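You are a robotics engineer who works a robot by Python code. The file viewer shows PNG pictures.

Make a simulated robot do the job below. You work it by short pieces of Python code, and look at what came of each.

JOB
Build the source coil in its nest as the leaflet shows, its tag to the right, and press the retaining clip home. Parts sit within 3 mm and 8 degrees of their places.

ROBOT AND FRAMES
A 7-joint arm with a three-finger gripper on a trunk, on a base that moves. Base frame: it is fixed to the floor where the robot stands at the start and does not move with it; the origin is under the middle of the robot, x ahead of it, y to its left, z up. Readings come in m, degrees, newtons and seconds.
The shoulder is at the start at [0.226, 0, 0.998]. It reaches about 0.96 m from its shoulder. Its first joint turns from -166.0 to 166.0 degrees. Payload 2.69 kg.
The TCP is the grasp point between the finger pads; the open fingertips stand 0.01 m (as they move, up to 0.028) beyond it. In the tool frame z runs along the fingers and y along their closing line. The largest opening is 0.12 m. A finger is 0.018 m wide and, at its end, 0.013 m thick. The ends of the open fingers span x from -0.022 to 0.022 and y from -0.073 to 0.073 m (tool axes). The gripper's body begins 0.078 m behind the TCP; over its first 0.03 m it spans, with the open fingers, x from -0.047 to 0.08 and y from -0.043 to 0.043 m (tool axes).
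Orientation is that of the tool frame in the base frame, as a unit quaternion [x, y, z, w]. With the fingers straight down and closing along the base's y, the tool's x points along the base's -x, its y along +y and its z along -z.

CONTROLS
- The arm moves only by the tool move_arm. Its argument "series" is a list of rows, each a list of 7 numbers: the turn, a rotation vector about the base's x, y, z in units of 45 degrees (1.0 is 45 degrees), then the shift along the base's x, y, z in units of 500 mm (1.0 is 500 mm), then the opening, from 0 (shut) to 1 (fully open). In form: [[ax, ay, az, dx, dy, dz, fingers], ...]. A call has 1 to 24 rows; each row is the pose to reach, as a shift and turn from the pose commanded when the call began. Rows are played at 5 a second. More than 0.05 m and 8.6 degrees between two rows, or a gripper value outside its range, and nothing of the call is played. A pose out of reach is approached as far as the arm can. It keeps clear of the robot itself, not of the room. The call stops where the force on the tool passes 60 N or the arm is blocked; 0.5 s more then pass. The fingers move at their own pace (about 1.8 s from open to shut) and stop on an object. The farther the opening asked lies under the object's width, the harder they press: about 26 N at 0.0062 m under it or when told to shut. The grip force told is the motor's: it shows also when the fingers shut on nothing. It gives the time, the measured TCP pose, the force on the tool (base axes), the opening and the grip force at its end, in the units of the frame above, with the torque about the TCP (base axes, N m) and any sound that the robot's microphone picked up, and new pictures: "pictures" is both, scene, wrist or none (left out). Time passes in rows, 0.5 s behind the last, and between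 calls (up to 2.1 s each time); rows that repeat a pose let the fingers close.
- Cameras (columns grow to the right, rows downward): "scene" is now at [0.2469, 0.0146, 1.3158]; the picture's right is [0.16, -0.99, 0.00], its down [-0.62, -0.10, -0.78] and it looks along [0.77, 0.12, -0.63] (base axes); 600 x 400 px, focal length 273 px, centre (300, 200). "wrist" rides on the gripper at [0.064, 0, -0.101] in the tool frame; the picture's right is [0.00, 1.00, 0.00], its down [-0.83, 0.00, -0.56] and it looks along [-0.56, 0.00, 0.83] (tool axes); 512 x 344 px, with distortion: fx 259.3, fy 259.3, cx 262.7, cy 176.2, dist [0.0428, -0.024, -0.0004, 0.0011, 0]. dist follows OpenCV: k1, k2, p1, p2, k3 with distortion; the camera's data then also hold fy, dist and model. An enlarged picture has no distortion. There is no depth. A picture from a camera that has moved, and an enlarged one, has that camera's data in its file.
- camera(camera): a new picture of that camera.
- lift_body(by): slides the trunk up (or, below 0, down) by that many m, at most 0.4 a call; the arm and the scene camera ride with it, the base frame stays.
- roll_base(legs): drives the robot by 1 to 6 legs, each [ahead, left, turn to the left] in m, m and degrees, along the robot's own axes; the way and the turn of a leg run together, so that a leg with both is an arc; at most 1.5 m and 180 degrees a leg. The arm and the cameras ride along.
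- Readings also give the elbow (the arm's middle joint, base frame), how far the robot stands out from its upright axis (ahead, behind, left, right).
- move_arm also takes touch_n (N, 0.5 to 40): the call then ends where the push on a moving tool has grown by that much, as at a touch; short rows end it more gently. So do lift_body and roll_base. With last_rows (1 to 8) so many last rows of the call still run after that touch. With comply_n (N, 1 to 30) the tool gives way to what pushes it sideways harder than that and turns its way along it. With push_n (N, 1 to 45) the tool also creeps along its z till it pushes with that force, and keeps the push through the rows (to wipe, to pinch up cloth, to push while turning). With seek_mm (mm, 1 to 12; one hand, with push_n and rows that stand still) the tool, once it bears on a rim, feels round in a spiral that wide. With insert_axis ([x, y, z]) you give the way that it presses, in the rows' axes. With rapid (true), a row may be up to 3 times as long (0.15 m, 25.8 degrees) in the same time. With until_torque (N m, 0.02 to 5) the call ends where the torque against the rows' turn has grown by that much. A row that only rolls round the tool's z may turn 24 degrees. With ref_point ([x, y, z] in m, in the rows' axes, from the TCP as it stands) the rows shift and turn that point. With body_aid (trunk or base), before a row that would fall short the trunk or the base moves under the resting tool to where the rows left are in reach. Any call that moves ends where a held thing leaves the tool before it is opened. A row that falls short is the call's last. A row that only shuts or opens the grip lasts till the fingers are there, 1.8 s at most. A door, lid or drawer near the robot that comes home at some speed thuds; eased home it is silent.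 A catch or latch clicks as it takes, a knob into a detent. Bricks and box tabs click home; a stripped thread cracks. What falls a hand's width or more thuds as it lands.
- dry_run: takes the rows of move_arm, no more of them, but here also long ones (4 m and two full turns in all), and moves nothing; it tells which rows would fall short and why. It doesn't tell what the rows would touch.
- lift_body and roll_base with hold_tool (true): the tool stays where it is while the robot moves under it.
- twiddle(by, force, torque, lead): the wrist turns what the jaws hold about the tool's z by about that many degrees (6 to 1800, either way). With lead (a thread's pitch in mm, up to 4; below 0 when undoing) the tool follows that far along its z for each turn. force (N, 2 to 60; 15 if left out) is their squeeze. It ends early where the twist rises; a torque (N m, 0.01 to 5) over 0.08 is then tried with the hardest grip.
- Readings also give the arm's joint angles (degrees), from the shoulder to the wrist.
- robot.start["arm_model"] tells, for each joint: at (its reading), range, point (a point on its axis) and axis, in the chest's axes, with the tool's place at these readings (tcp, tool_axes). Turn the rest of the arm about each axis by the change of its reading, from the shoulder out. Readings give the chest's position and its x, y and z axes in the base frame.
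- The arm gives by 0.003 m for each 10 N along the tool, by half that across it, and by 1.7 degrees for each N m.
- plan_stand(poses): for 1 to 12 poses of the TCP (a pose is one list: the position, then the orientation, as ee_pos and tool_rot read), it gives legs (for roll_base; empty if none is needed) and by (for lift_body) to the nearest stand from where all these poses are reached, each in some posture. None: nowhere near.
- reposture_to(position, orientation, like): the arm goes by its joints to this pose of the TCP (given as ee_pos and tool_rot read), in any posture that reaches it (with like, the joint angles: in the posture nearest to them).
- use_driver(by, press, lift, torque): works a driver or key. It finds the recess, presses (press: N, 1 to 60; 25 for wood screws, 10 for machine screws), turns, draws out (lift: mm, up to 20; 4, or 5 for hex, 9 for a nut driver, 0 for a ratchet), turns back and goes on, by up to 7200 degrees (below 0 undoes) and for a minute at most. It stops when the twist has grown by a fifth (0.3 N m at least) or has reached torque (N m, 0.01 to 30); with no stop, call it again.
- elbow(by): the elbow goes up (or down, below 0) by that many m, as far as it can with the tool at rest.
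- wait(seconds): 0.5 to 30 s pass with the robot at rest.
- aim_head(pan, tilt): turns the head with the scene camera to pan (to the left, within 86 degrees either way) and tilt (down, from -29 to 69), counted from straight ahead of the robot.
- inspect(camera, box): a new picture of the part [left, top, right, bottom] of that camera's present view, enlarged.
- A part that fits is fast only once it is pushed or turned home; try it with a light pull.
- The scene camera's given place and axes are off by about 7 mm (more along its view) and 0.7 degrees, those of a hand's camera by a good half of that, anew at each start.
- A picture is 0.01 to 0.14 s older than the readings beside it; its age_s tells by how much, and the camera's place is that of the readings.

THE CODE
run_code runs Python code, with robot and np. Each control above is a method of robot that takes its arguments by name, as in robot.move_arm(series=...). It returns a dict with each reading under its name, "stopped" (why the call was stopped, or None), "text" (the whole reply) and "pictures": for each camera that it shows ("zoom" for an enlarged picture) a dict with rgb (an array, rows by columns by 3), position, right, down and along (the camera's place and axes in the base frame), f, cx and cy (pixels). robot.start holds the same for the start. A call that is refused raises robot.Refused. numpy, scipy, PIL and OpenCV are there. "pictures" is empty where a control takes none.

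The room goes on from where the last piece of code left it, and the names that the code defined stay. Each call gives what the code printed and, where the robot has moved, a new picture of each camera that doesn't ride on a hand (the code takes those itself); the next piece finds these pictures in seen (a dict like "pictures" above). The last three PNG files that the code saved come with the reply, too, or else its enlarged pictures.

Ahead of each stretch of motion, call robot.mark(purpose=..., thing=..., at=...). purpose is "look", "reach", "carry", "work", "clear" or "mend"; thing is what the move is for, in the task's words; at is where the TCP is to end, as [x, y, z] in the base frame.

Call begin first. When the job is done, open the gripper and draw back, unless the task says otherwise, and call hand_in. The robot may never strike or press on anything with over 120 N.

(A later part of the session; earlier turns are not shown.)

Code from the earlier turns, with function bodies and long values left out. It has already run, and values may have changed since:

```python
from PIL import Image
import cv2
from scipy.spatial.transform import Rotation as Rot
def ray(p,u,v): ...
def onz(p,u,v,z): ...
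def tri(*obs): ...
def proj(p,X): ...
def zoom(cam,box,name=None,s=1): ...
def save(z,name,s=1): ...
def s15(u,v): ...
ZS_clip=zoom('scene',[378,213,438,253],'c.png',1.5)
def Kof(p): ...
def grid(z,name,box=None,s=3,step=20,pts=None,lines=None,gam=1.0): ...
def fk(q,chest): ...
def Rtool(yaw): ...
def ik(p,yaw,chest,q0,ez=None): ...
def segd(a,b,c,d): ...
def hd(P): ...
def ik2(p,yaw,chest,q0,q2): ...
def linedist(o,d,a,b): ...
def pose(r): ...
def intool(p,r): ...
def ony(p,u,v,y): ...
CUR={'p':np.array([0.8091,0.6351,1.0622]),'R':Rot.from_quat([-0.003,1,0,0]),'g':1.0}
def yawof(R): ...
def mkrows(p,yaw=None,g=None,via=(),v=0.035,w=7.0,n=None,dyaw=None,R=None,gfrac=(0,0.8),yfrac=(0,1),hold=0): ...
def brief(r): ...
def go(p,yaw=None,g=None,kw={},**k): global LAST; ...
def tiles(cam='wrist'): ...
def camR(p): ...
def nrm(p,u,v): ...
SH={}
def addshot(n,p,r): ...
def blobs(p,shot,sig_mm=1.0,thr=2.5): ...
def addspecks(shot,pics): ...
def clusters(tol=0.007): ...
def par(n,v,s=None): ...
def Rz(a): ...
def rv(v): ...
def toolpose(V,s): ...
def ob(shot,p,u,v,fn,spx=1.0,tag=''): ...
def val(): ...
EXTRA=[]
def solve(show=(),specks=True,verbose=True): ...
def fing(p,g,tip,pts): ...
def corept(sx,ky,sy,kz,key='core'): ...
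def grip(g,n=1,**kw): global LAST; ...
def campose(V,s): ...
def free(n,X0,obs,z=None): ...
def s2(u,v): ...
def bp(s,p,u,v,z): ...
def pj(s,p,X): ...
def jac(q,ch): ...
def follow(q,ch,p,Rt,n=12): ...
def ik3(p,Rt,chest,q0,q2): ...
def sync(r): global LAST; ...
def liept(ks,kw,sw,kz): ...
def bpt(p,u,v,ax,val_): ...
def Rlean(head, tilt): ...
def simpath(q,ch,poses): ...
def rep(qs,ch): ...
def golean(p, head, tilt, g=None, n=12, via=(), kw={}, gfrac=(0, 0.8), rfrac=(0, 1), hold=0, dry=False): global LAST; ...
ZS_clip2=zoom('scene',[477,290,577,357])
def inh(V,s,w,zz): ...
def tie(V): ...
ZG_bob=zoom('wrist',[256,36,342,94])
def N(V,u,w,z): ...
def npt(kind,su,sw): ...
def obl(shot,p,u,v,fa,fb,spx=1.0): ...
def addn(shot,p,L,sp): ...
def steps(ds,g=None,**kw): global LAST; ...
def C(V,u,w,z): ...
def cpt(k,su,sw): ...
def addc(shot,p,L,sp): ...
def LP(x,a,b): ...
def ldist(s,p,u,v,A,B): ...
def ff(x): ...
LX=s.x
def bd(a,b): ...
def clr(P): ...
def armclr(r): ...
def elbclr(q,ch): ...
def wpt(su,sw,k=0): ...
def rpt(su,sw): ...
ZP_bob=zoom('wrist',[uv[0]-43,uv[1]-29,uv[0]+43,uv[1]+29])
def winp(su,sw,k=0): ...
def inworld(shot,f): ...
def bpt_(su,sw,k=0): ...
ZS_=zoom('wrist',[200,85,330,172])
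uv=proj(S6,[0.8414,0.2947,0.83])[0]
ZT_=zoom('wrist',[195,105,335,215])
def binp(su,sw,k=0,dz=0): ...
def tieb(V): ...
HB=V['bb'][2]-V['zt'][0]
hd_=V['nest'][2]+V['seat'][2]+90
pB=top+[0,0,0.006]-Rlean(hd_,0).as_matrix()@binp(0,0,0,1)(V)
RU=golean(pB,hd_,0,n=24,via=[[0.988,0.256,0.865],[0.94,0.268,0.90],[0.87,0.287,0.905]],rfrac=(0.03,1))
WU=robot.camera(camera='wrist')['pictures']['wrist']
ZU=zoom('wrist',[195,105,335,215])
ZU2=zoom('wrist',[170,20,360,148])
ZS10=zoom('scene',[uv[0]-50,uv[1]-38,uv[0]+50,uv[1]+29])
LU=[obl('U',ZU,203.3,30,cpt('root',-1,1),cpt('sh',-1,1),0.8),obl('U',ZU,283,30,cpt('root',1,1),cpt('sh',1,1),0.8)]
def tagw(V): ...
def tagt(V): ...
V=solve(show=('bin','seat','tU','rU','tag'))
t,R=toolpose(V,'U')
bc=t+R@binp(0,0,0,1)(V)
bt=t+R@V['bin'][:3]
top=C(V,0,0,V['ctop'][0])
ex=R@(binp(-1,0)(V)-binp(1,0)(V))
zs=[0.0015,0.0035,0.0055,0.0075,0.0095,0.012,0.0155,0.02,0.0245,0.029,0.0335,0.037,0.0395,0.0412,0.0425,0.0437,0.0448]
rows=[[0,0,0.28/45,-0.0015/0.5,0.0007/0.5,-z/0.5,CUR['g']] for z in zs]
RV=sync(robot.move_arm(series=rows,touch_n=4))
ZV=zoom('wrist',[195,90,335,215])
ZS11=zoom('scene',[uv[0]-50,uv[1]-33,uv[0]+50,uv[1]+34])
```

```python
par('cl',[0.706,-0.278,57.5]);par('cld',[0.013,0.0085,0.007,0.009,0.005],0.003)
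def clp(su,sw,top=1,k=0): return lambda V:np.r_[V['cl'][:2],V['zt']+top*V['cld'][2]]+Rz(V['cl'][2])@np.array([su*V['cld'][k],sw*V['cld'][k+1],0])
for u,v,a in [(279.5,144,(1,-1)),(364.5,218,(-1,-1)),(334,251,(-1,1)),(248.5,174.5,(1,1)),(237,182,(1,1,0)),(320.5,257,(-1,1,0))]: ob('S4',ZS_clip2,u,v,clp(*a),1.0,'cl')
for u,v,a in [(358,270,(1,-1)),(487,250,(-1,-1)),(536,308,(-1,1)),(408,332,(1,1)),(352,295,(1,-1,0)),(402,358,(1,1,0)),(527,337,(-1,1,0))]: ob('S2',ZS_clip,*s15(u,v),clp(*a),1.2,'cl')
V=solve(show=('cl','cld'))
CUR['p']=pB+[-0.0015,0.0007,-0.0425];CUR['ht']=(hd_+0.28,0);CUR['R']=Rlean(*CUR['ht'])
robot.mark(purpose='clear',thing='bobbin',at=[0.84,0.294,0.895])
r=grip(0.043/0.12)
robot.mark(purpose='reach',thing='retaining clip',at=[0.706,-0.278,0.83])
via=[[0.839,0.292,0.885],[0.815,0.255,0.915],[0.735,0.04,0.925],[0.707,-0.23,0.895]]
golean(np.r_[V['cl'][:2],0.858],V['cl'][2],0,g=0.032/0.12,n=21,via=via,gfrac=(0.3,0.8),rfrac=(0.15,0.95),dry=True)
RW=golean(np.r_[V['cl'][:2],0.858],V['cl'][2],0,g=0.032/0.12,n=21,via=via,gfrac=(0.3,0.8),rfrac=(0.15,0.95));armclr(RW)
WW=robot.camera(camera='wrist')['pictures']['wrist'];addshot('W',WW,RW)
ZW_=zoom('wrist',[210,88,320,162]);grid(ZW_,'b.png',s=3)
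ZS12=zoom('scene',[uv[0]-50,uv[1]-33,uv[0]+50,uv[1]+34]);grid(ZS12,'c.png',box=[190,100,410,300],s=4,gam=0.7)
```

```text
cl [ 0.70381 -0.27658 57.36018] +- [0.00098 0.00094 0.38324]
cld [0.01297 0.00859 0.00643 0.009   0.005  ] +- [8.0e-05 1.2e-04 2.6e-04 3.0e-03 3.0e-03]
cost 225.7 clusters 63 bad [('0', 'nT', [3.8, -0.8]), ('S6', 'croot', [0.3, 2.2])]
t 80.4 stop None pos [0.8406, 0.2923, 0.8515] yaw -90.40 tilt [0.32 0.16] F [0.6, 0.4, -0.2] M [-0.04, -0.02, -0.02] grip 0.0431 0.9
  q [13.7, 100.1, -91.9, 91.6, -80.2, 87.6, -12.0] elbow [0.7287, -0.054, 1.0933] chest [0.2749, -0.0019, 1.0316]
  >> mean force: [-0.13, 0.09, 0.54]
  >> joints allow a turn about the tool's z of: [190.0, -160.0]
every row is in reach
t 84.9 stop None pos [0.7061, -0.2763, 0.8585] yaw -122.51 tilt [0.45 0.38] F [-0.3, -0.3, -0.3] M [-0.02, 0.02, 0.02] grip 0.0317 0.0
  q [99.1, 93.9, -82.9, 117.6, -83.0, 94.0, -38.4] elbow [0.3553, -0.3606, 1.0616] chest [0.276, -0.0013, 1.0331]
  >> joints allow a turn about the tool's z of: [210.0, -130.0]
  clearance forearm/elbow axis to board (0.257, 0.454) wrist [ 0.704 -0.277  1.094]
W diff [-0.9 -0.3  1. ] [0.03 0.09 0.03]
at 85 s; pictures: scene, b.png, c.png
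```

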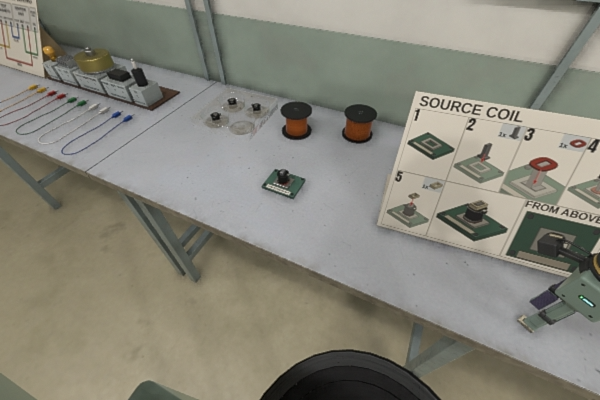

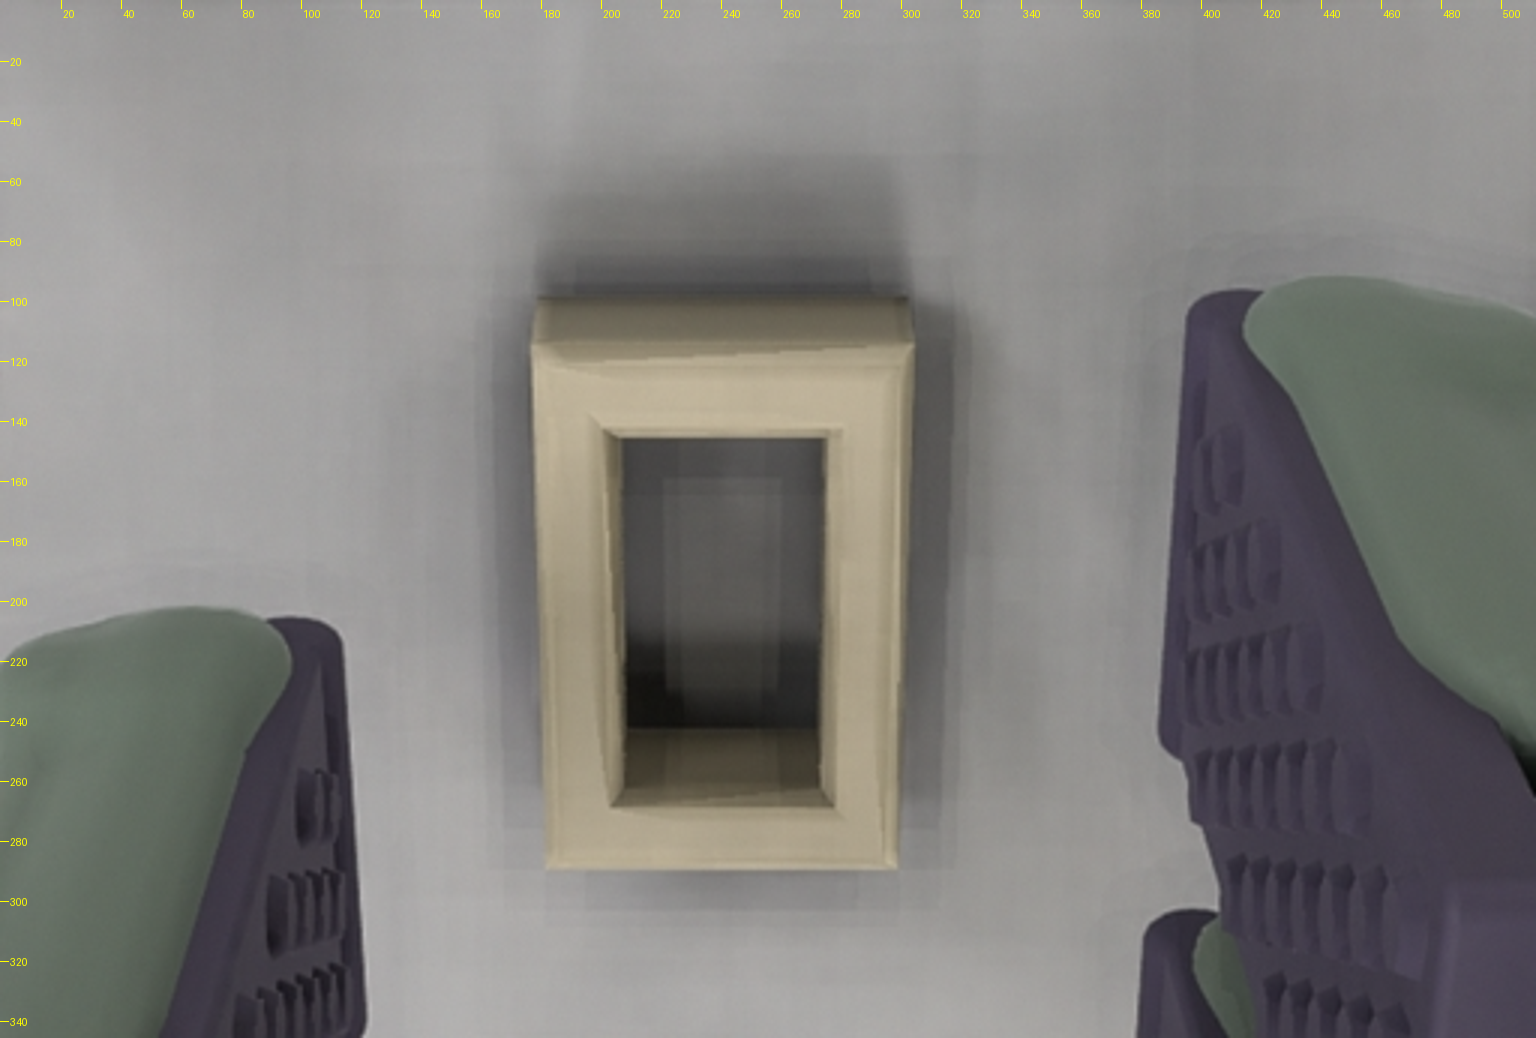

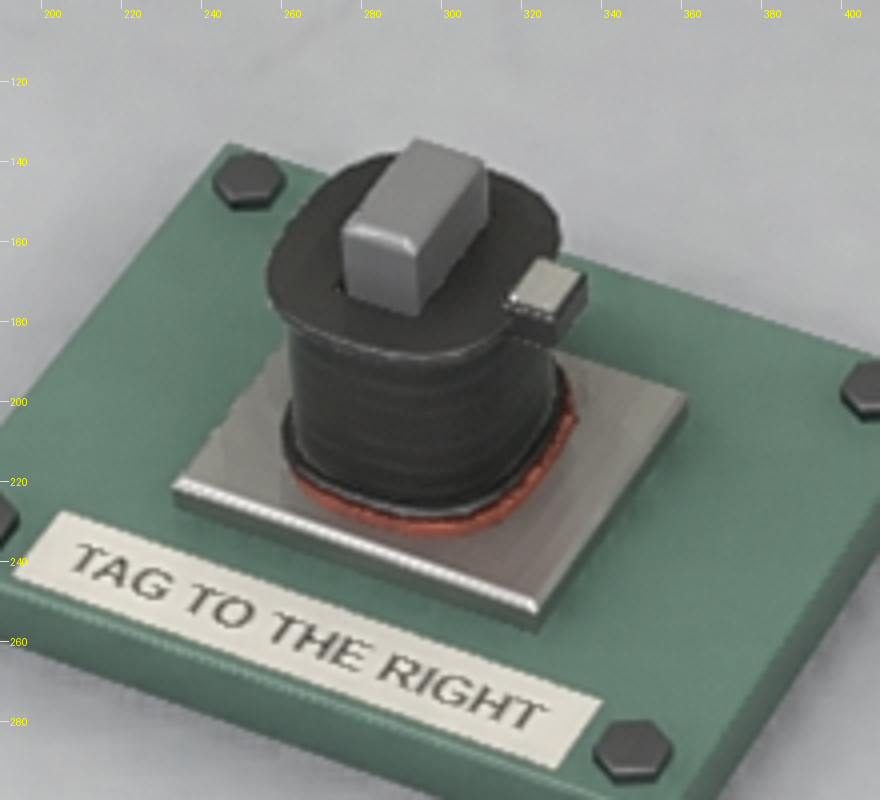

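```python
S7=seen['scene'];SH['S7']=dict(t=np.array(S7['position']),R=camR(S7))
ZLf=zoom('scene',[425,180,525,247])
# rectify onto the board
def rect(shot,p,a0,a1,b0,b1,ppm=9000):
    Wd=int((a1-a0)*LX[3]*ppm);Ht=int((b1-b0)*LX[4]*ppm)
    src=np.float32([[0,0],[Wd,0],[Wd,Ht],[0,Ht]]);dst=np.float32([pj(shot,p,LP(LX,a,b))[0] for a,b in[(a0,b1),(a1,b1),(a1,b0),(a0,b0)]])
    return cv2.warpPerspective(p['rgb'],cv2.getPerspectiveTransform(src,dst),(Wd,Ht),flags=cv2.INTER_CUBIC|cv2.WARP_INVERSE_MAP)
Image.fromarray(rect('S7',ZLf,0.30,0.58,0.08,0.44)).save('a.png')
for u,v,a in [(176.7,115.5,(1,1)),(304.3,115,(1,-1)),(181.3,290,(-1,1)),(299,290,(-1,-1)),(178.5,98.3,(1,1,0)),(302.3,98,(1,-1,0))]: ob('W',ZW_,u,v,clp(*a),1.0,'cl')
for u,v,a in [(199,141.5,(1,1,1,3)),(281,141.5,(1,-1,1,3)),(202,269,(-1,1,1,3)),(279,269,(-1,-1,1,3))]: ob('W',ZW_,u,v,clp(*a),1.2,'clh')
V=solve(show=('cl','cld','tW'))
t,R=toolpose(V,'W');hdt=np.degrees(np.arctan2(R[0,1],-R[1,1]));print('in tool',R.T@(np.r_[V['cl'][:2],V['zt']]-t),hdt,R[:,2],t,CUR['p'])
```

```text
Traceback (most recent call last):
  File "code63", line 7, in rect
    src=np.float32([[0,0],[Wd,0],[Wd,Ht],[0,Ht]]);dst=np.float32([pj(shot,p,LP(LX,a,b))[0] for a,b in[(a0,b1),(a1,b1),(a1,b0),(a0,b0)]])
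                                                                  ~~^^^^^^^^^^^^^^^^^^^
  File "code20", line 33, in pj
    c,R=campose(V,s);Y=(np.atleast_2d(X)-c)@R
        ~~~~~~~^^^^^
  File "code20", line 9, in campose
    t,R=toolpose(V,s);return t+R@V['sc_t'],R@rv(V['sc_r'])
        ~~~~~~~~^^^^^
  File "code18", line 13, in toolpose
    def toolpose(V,s): return SH[s]['t']+V['t'+s],rv(V['r'+s])@SH[s]['R']
                                         ~^^^^^^^
KeyError: 'tS7'
at 85 s; pictures: 230_zoom.png
```

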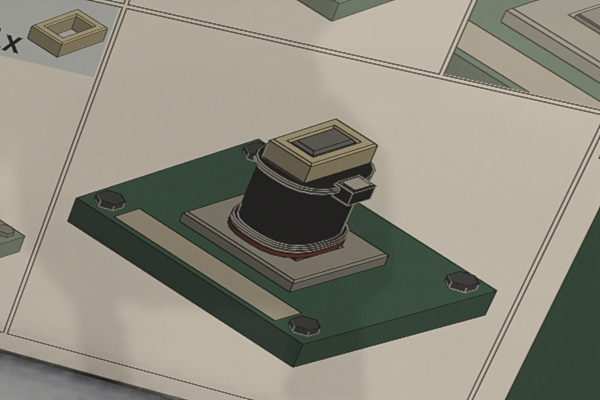

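```python
for u,v,a in [(176.7,115.5,(1,1)),(304.3,115,(1,-1)),(181.3,290,(-1,1)),(299,290,(-1,-1)),(178.5,98.3,(1,1,0)),(302.3,98,(1,-1,0))]: ob('W',ZW_,u,v,clp(*a),1.0,'cl')
for u,v,a in [(199,141.5,(1,1,1,3)),(281,141.5,(1,-1,1,3)),(202,269,(-1,1,1,3)),(279,269,(-1,-1,1,3))]: ob('W',ZW_,u,v,clp(*a),1.2,'clh')
V=solve(show=('cl','cld','tW'))
t,R=toolpose(V,'W');hdt=np.degrees(np.arctan2(R[0,1],-R[1,1]));print('in tool',R.T@(np.r_[V['cl'][:2],V['zt']]-t),hdt,R[:,2],t,CUR['p'])
Image.fromarray(rect('S7',ZLf,0.36,0.52,0.16,0.40,16000)).save('a.png')
```

```text
cl [ 0.70396 -0.27689 57.36231] +- [0.00051 0.00053 0.19984]
cld [0.01301 0.00851 0.00669 0.00948 0.00551] +- [6.e-05 6.e-05 2.e-04 1.e-04 9.e-05]
tW [-4.0e-05  1.4e-04 -1.8e-04] +- [0.00051 0.0005  0.00052]
cost 228.3 clusters 63 bad [('0', 'nT', [3.8, -0.8])]
in tool [-0.00195324 -0.00120103  0.05924362] 57.50899544355165 [ 0.00687449  0.00676975 -0.99995345] [ 0.70561928 -0.27629369  0.85882786] [ 0.70381187 -0.27658259  0.858     ]
at 85 s; pictures: a.png
```

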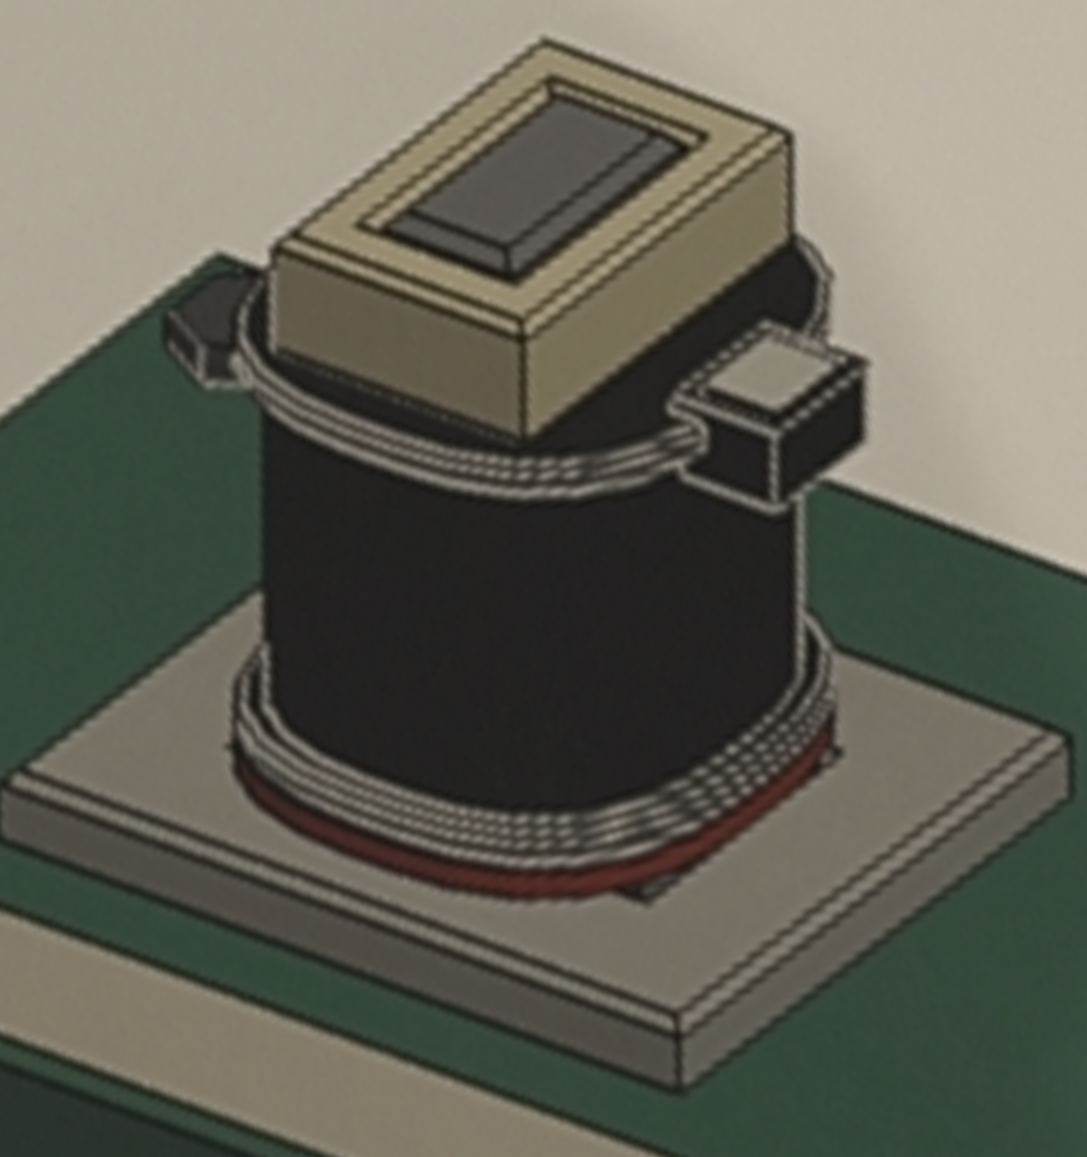

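```python
CUR['R']=Rot.from_matrix(R);CUR['ht']=(hdt,0)
d=np.r_[V['cl'][:2],V['zt']+0.0305]-t;print(d)
robot.mark(purpose='reach',thing='retaining clip',at=(CUR['p']+d).round(4).tolist())
RX0=golean(CUR['p']+d,V['cl'][2],0,g=0.026/0.12,n=5)
WX0=robot.camera(camera='wrist')['pictures']['wrist'];addshot('X',WX0,RX0)
ZX0=zoom('wrist',[210,105,320,179]);grid(ZX0,'a.png',s=3)
```

```text
[-0.0016549  -0.00060124 -0.02876183]
t 86.6 stop None pos [0.7031, -0.2777, 0.828] yaw -122.51 tilt [-0.04 -0.41] F [0.4, -0.8, -0.5] M [0.0, 0.01, 0.02] grip 0.0263 0.1
  q [99.4, 92.3, -86.4, 118.6, -86.6, 92.1, -38.1] elbow [0.3515, -0.363, 1.0501] chest [0.276, -0.0013, 1.0331]
  >> joints allow a turn about the tool's z of: [210.0, -130.0]
X diff [-0.5  0.2  0.6] [-0.02 -0.12  0.09]
at 87 s; pictures: scene, a.png
```

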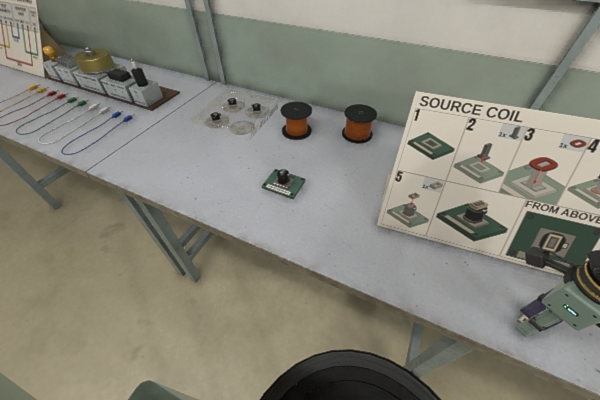

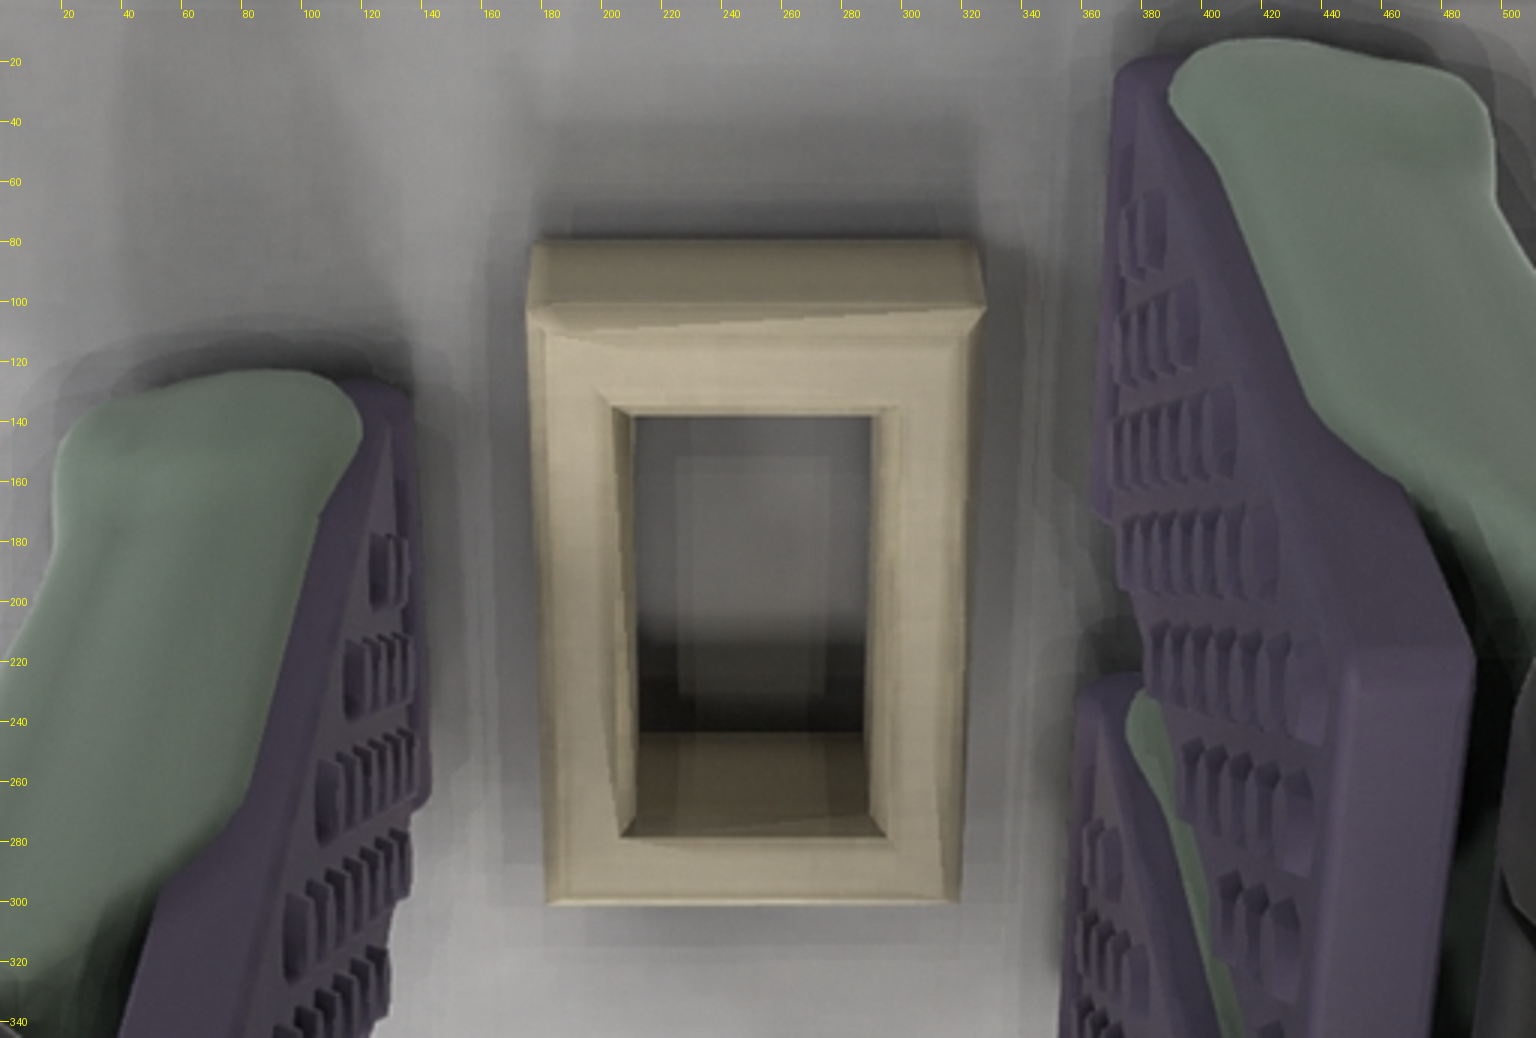

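```python
for u,v,a in [(175,103,(1,1)),(328.3,102.5,(1,-1)),(181.3,301.7,(-1,1)),(319.7,301.3,(-1,-1)),(177.3,79.5,(1,1,0)),(324.7,79.3,(1,-1,0))]: ob('X',ZX0,u,v,clp(*a),1.0,'cl')
for u,v,a in [(202,133.7,(1,1,1,3)),(300,133.7,(1,-1,1,3)),(205,279.5,(-1,1,1,3)),(296.5,279.3,(-1,-1,1,3))]: ob('X',ZX0,u,v,clp(*a),1.2,'clh')
V=solve(show=('cl','cld','tX'))
t,R=toolpose(V,'X');cb=R.T@(np.r_[V['cl'][:2],V['zt']]-t);print('clip bottom in tool',cb,R[:,2])
if 0.0288<cb[2]<0.032:
    RX=grip(0.009/0.12)
    ZX1=zoom('wrist',[210,105,320,179]);grid(ZX1,'a.png',s=3)
```

```text
cl [ 0.70383 -0.2767  57.37326] +- [0.0004  0.00042 0.14779]
cld [0.013   0.00848 0.00678 0.00949 0.0055 ] +- [5.0e-05 4.0e-05 1.6e-04 7.0e-05 6.0e-05]
tX [ 0.00017 -0.0002   0.0002 ] +- [0.00039 0.0004  0.00043]
cost 232.9 clusters 63 bad [('0', 'nT', [3.8, -0.8])]
clip bottom in tool [ 1.53767757e-03 -7.64956633e-06  2.89072198e-02] [ 2.91748214e-04 -7.55001951e-03 -9.99971456e-01]
t 87.3 stop None pos [0.7031, -0.2778, 0.828] yaw -122.51 tilt [-0.04 -0.41] F [0.2, -0.1, -0.6] M [0.01, -0.02, -0.02] grip 0.0173 20.3
  q [99.4, 92.3, -86.4, 118.6, -86.6, 92.1, -38.1] elbow [0.3515, -0.363, 1.0501] chest [0.276, -0.0013, 1.0331]
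  >> mean force: [0.21, 0.02, -0.09]
  >> joints allow a turn about the tool's z of: [210.0, -130.0]
at 87 s; pictures: scene, a.png
```

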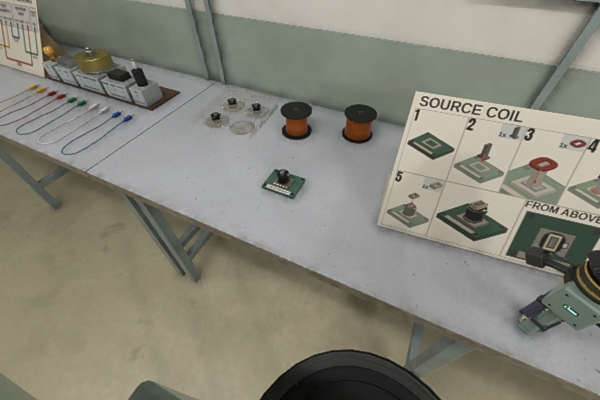

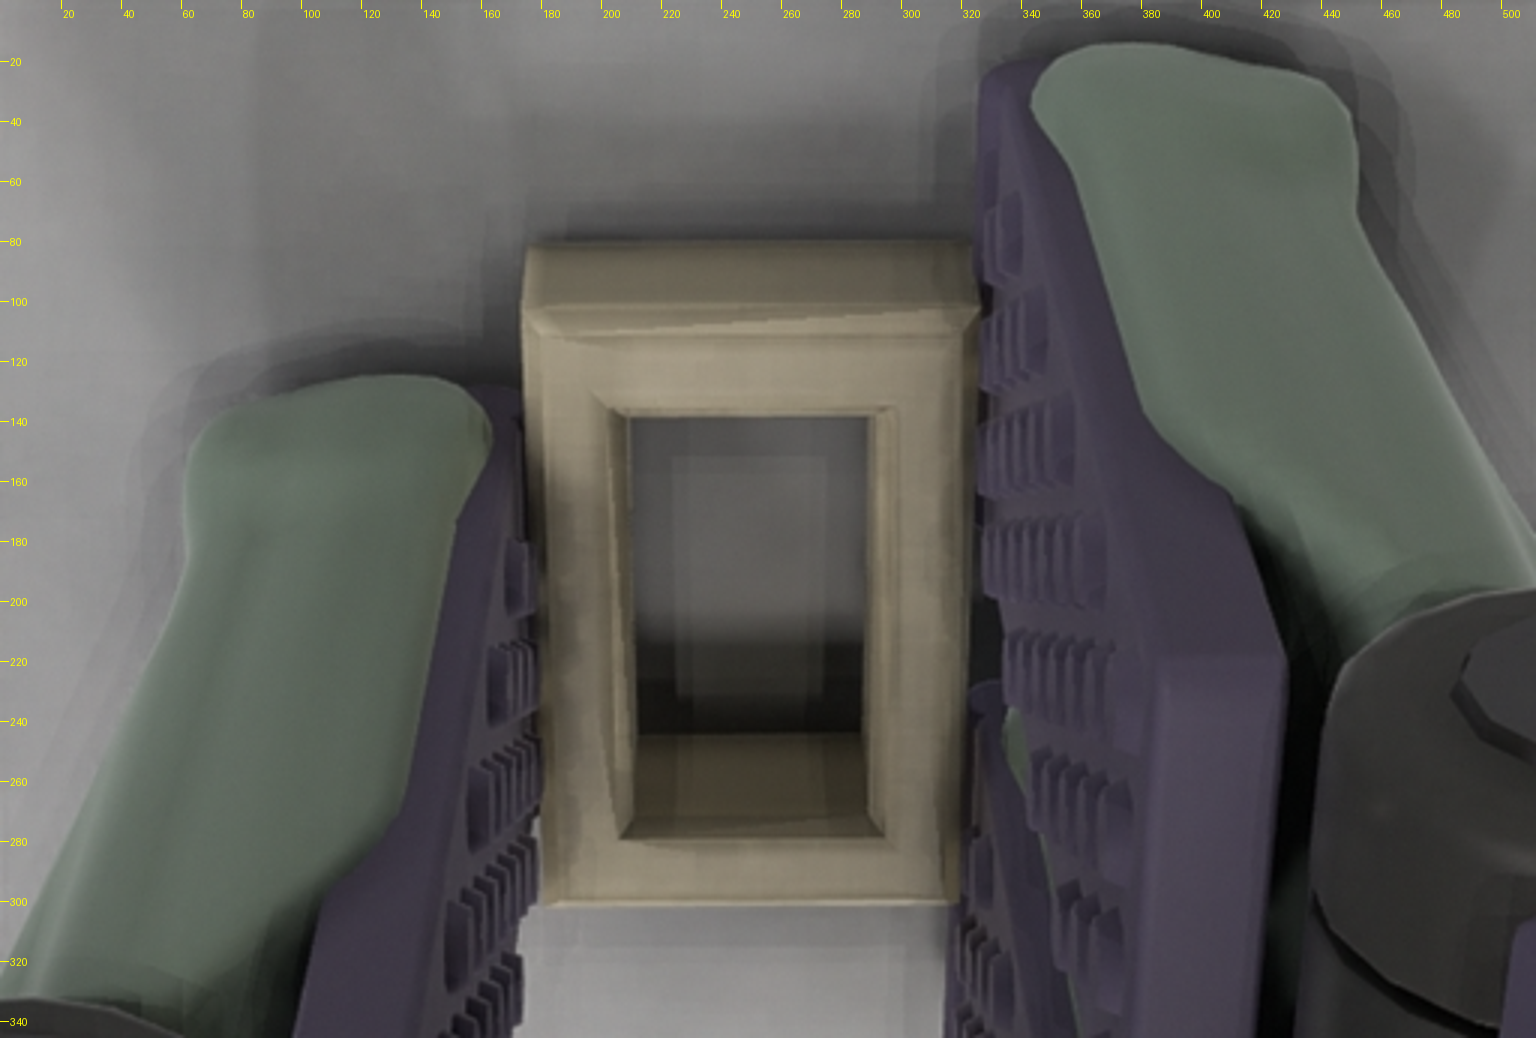

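```python
par('cin',[0.0015,0,0.0289,0],[0.002,0.001,0.002,1])
def cinp(su,sw,top=1,k=0): return lambda V:V['cin'][:3]+Rz(V['cin'][3])@np.array([su*V['cld'][k],-sw*V['cld'][k+1],-top*V['cld'][2]])
for u,v,a in [(173.3,103.7,(1,1)),(326.5,102.7,(1,-1)),(180.3,302.3,(-1,1)),(319,301.5,(-1,-1)),(175.5,80.5,(1,1,0)),(323,79.5,(1,-1,0))]: ob(None,ZX1,u,v,cinp(*a),1.0,'cin')
EXTRA.append(lambda V:((toolpose(V,'X')[0]+toolpose(V,'X')[1]@V['cin'][:3])[2]-V['zt'][0])/0.0001)
V=solve(show=('cin',))
hd_=V['nest'][2]+V['seat'][2];top=C(V,0,0,V['ctop'][0])
pC=top+[0,0,0.0055]-Rlean(hd_,0).as_matrix()@V['cin'][:3];print(pC,hd_)
CUR['p']=np.array([0.7030,-0.2777,0.8286])
robot.mark(purpose='carry',thing='retaining clip',at=[0.84,0.294,0.872])
via=[[0.705,-0.262,0.868],[0.735,0.03,0.905],[0.812,0.25,0.905]]
RY=golean(pC,hd_,0,n=22,via=via,rfrac=(0.08,0.92));armclr(RY)
WY=robot.camera(camera='wrist')['pictures']['wrist'];addshot('Y',WY,RY)
ZY=zoom('wrist',[210,105,320,179]);grid(ZY,'a.png',s=3)
ZY2=zoom('wrist',[180,50,350,164]);grid(ZY2,'b.png',s=3)
S8=robot.camera(camera='scene')['pictures']['scene'];SH['S8']=dict(t=np.array(S8['position']),R=camR(S8))
ZS13=zoom('scene',[uv[0]-50,uv[1]-38,uv[0]+50,uv[1]+29]);grid(ZS13,'c.png',box=[170,90,410,330],s=4,gam=0.8)
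```

```text
cin [ 0.00145 -0.00013  0.02905 -0.10563] +- [2.5000e-04 8.0000e-05 4.8000e-04 1.9182e-01]
cost 233.7 clusters 63 bad [('0', 'nT', [3.8, -0.8])]
[0.8397654  0.2943809  0.88600275] -0.7261038478647115
t 92.1 stop None pos [0.8394, 0.2961, 0.8863] yaw 179.08 tilt [-0.46 -0.23] F [0.6, 0.0, 0.5] M [0.03, -0.03, -0.05] grip 0.0173 19.8
  q [13.1, 107.0, -93.9, 89.7, -72.5, 86.6, 76.5] elbow [0.7182, -0.0484, 1.1351] chest [0.2734, -0.0018, 1.0315]
  >> joints allow a turn about the tool's z of: [100.0, -250.0]
  clearance forearm/elbow axis to board (0.188, 0.19) wrist [0.84  0.294 1.122]
Y diff [ 0.1 -2.1  1.7] [ 0.1  -0.04 -0.05]
at 92 s; pictures: scene, a.png, b.png, c.png
```

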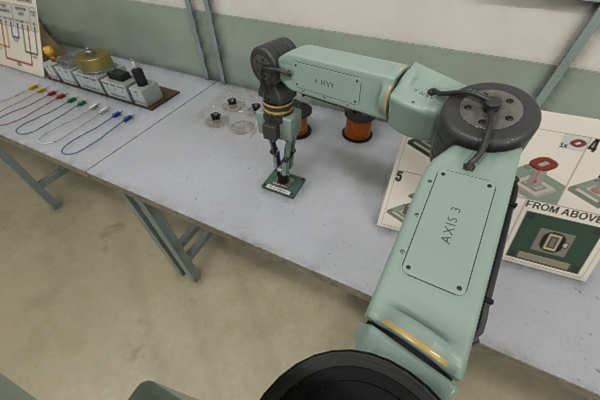

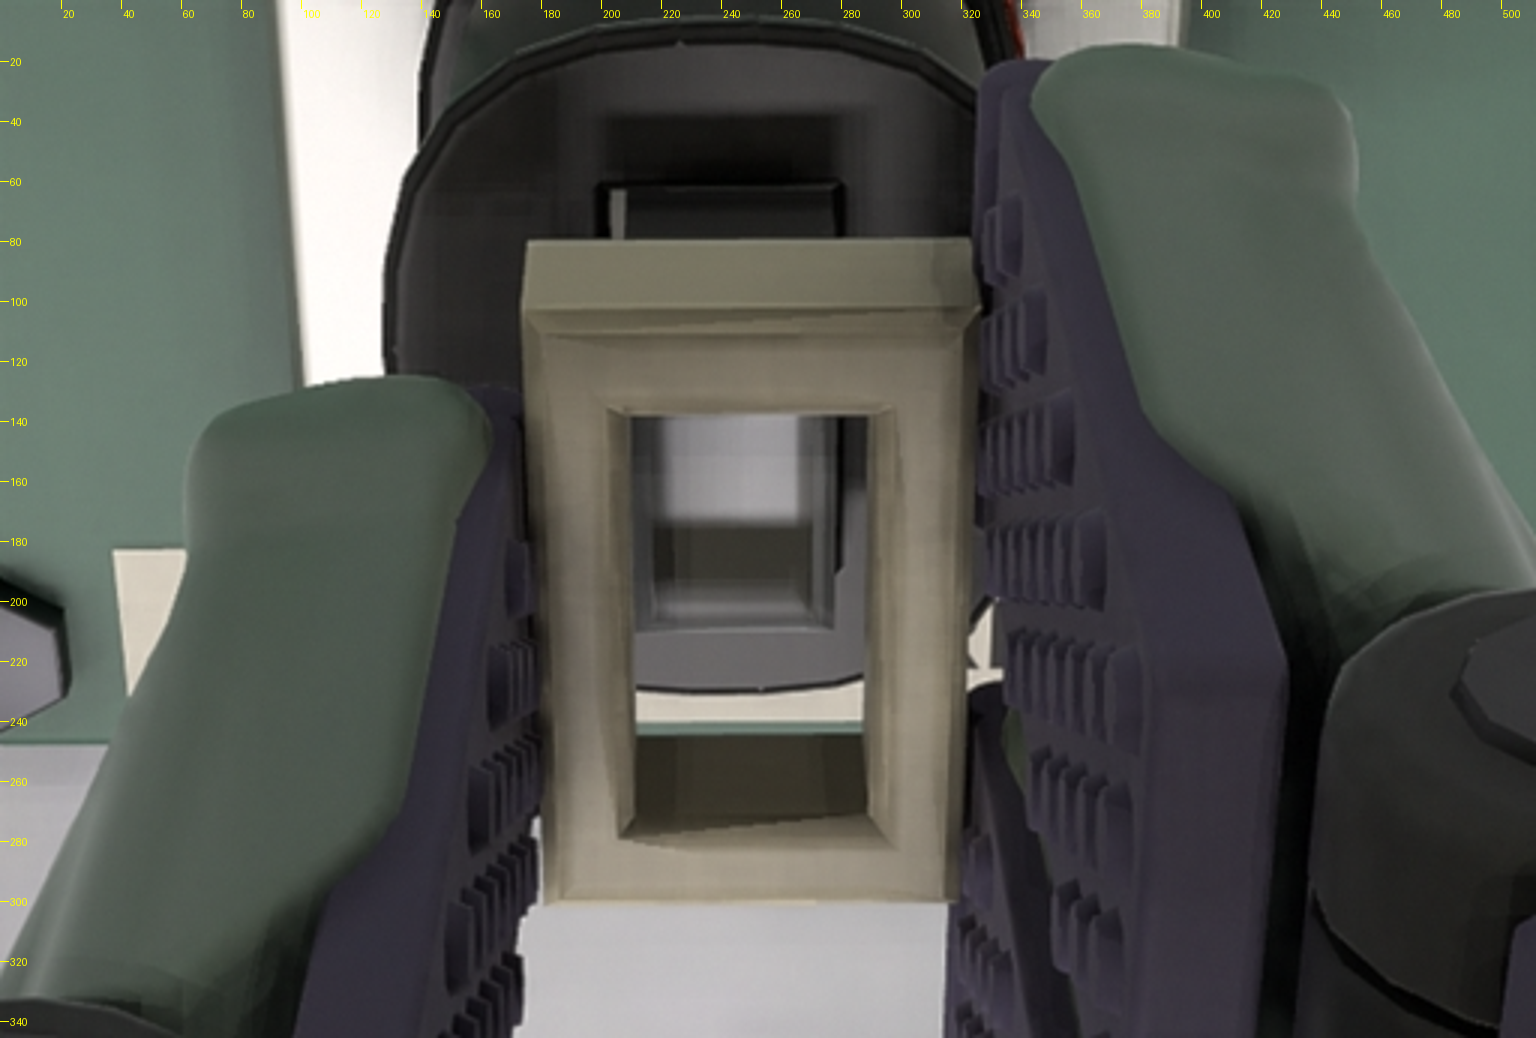

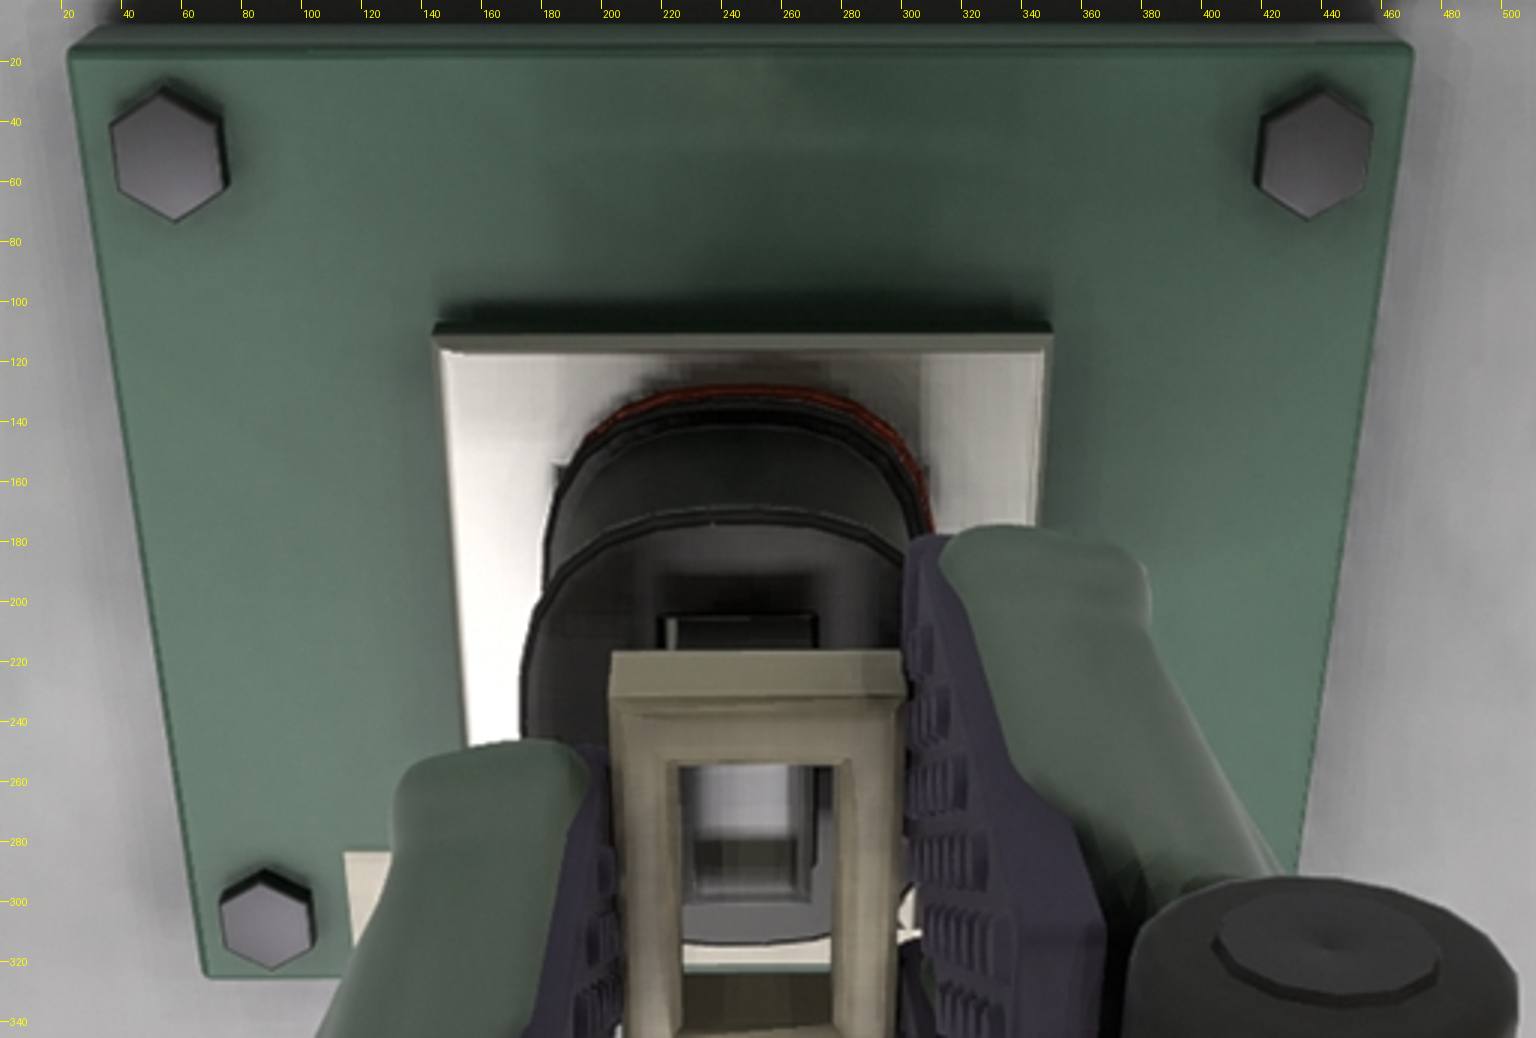

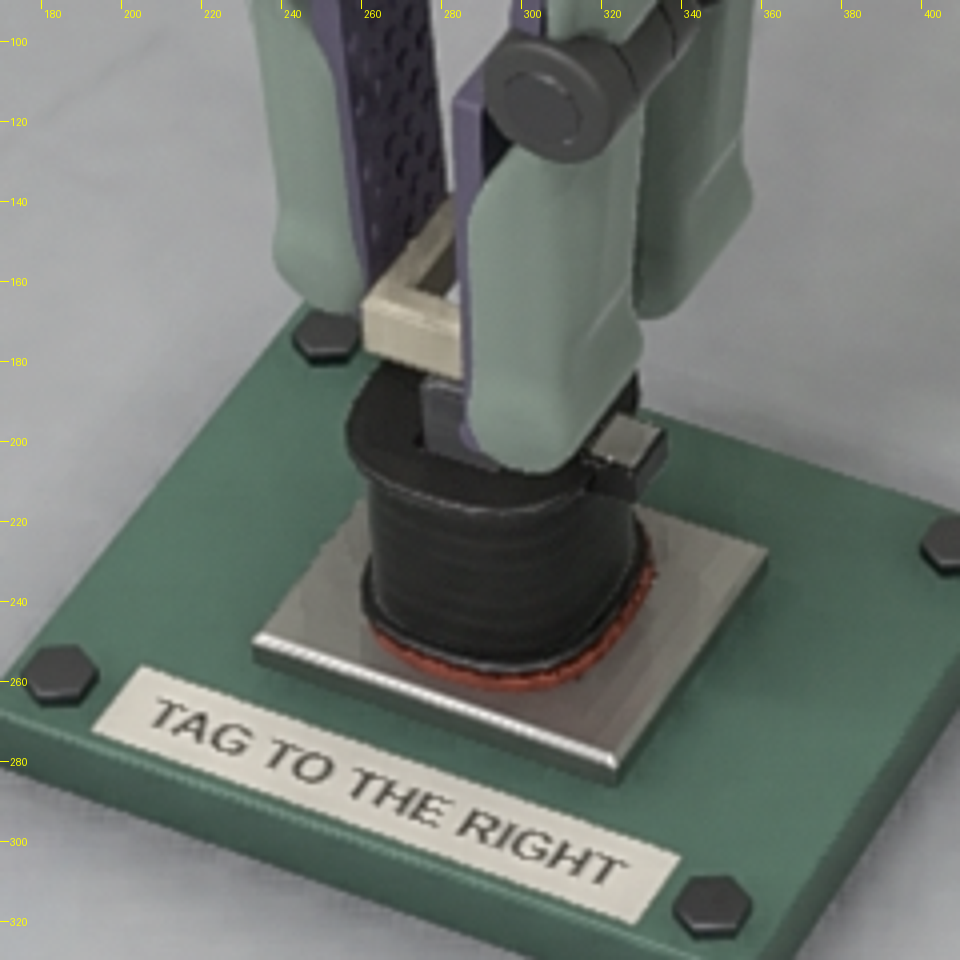

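```python
addn('Y',ZY2,[(55.5,51.7,'bo',1,1),(438.3,51.2,'bo',1,-1),(88.7,306.7,'bo',-1,1),(21.5,15.7,'pt',1,1),(471,14.5,'pt',1,-1),(143.3,112,'ft',1,1),(351,111.3,'ft',1,-1),(114,283.7,'la',1,1)],0.6)
addn('S8',ZS13,[(204.7,256,'la',1,1),(339.8,303.5,'la',1,-1),(328.7,320.8,'la',-1,-1),(192.3,272,'la',-1,1),(184.5,257,'bo',-1,1),(348,315,'bo',-1,-1)],0.5)
par('seat2',V['seat'],[0.0005,0.0005,0.7])
def C2(V,u,w,z): return N(V,*(np.r_[V['seat2'][:2],V['pl'][2]]+Rz(V['seat2'][2])@np.array([u,w,z])))
def c2(su,sw,z=None): return lambda V:C2(V,su*V['cd'][0],sw*V['cd'][2],V['csh'][0] if z is None else z)
ob('Y',ZY,277.3,208.7,c2(-1,-1),1.0,'c2')
LY=[obl('Y',ZY,208.5,72,c2(1,1,0.02),c2(1,1),1.0),obl('Y',ZY,278.3,150,c2(1,-1),c2(-1,-1),1.0),obl('Y',ZY,214,209.7,c2(-1,1),c2(-1,-1),1.0),obl('S8',ZS13,275.2,192,c2(-1,1,0.02),c2(-1,1),0.5)]
ob('S8',ZS13,260.7,176.5,inworld('Y',cinp(-1,1,0)),0.6,'cinS');ob('S8',ZS13,260.3,165,inworld('Y',cinp(-1,1,1)),0.7,'cinS')
V=solve(show=('cin','seat','seat2','tY','rY'))
print([round(f(V),1) for f in LY])
t,R=toolpose(V,'Y');cc=t+R@V['cin'][:3];top=C2(V,0,0,V['ctop'][0]);ex=R@Rz(V['cin'][3])[:,0]
print('delta',(top-cc).round(4),'clip head',np.degrees(np.arctan2(ex[1],ex[0])),'core head',V['nest'][2]+V['seat2'][2],'tool z',R[:,2].round(4))
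```

```text
seat [ 0.00028 -0.00025  0.22401] +- [7.0000e-05 6.0000e-05 2.2177e-01]
cin [ 0.00138 -0.00012  0.02917 -0.09893] +- [1.8000e-04 8.0000e-05 3.5000e-04 1.8868e-01]
seat2 [-1.7000e-04  1.3000e-04  2.3249e-01] +- [1.5000e-04 1.1000e-04 4.5643e-01]
tY [-1.0e-05 -7.0e-04  5.2e-04] +- [0.00026 0.00023 0.00025]
rY [-0.00046  0.00039  0.00015] +- [0.0018  0.00189 0.00129]
cost 241.8 clusters 63 bad [('0', 'nT', [3.8, -0.8])]
[np.float64(0.1), np.float64(-0.1), np.float64(0.3), np.float64(-0.3)]
delta [ 0.0002  0.0006 -0.0071] clip head -0.8345094875668722 core head -0.719636106276444 tool z [-0.0081 -0.0036 -1.    ]
at 92 s; pictures: none, as the robot has not moved
```

```python
zs=[0.002,0.0045,0.0063,0.0078,0.0093,0.0108,0.0123,0.0136,0.0148,0.016,0.017,0.018]
RZ=steps([[0.0002,0.0006,-z] for z in zs],touch_n=4)
print('sank',RY['ee_pos'][2]-RZ['ee_pos'][2])
ZZ=zoom('wrist',[210,105,320,179]);grid(ZZ,'a.png',s=2)
ZS14=zoom('scene',[uv[0]-50,uv[1]-38,uv[0]+50,uv[1]+29]);grid(ZS14,'c.png',box=[210,120,380,290],s=6,gam=0.8)
```

```text
t 95.2 stop stopped in row 12: the force on the tool changed by as much as was asked; the commanded pose now lies on the row's line, as far along as the tool got pos [0.8396, 0.2953, 0.8721] yaw 179.08 tilt [-0.23 -0.23] F [0.1, -0.5, 2.1] M [0.01, -0.01, 0.02] grip 0.0173 19.9
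  q [13.0, 106.1, -95.0, 90.2, -73.6, 85.4, 76.9] elbow [0.722, -0.0439, 1.1272] chest [0.2733, -0.0019, 1.0315]
  >> joints allow a turn about the tool's z of: [100.0, -250.0]
  >> heard: snap
  >> stopped in row 12: the force on the tool changed by as much as was asked; the commanded pose now lies on the row's line, as far along as the tool got
sank 0.01419999999999999
at 95 s; pictures: scene, a.png, c.png
```

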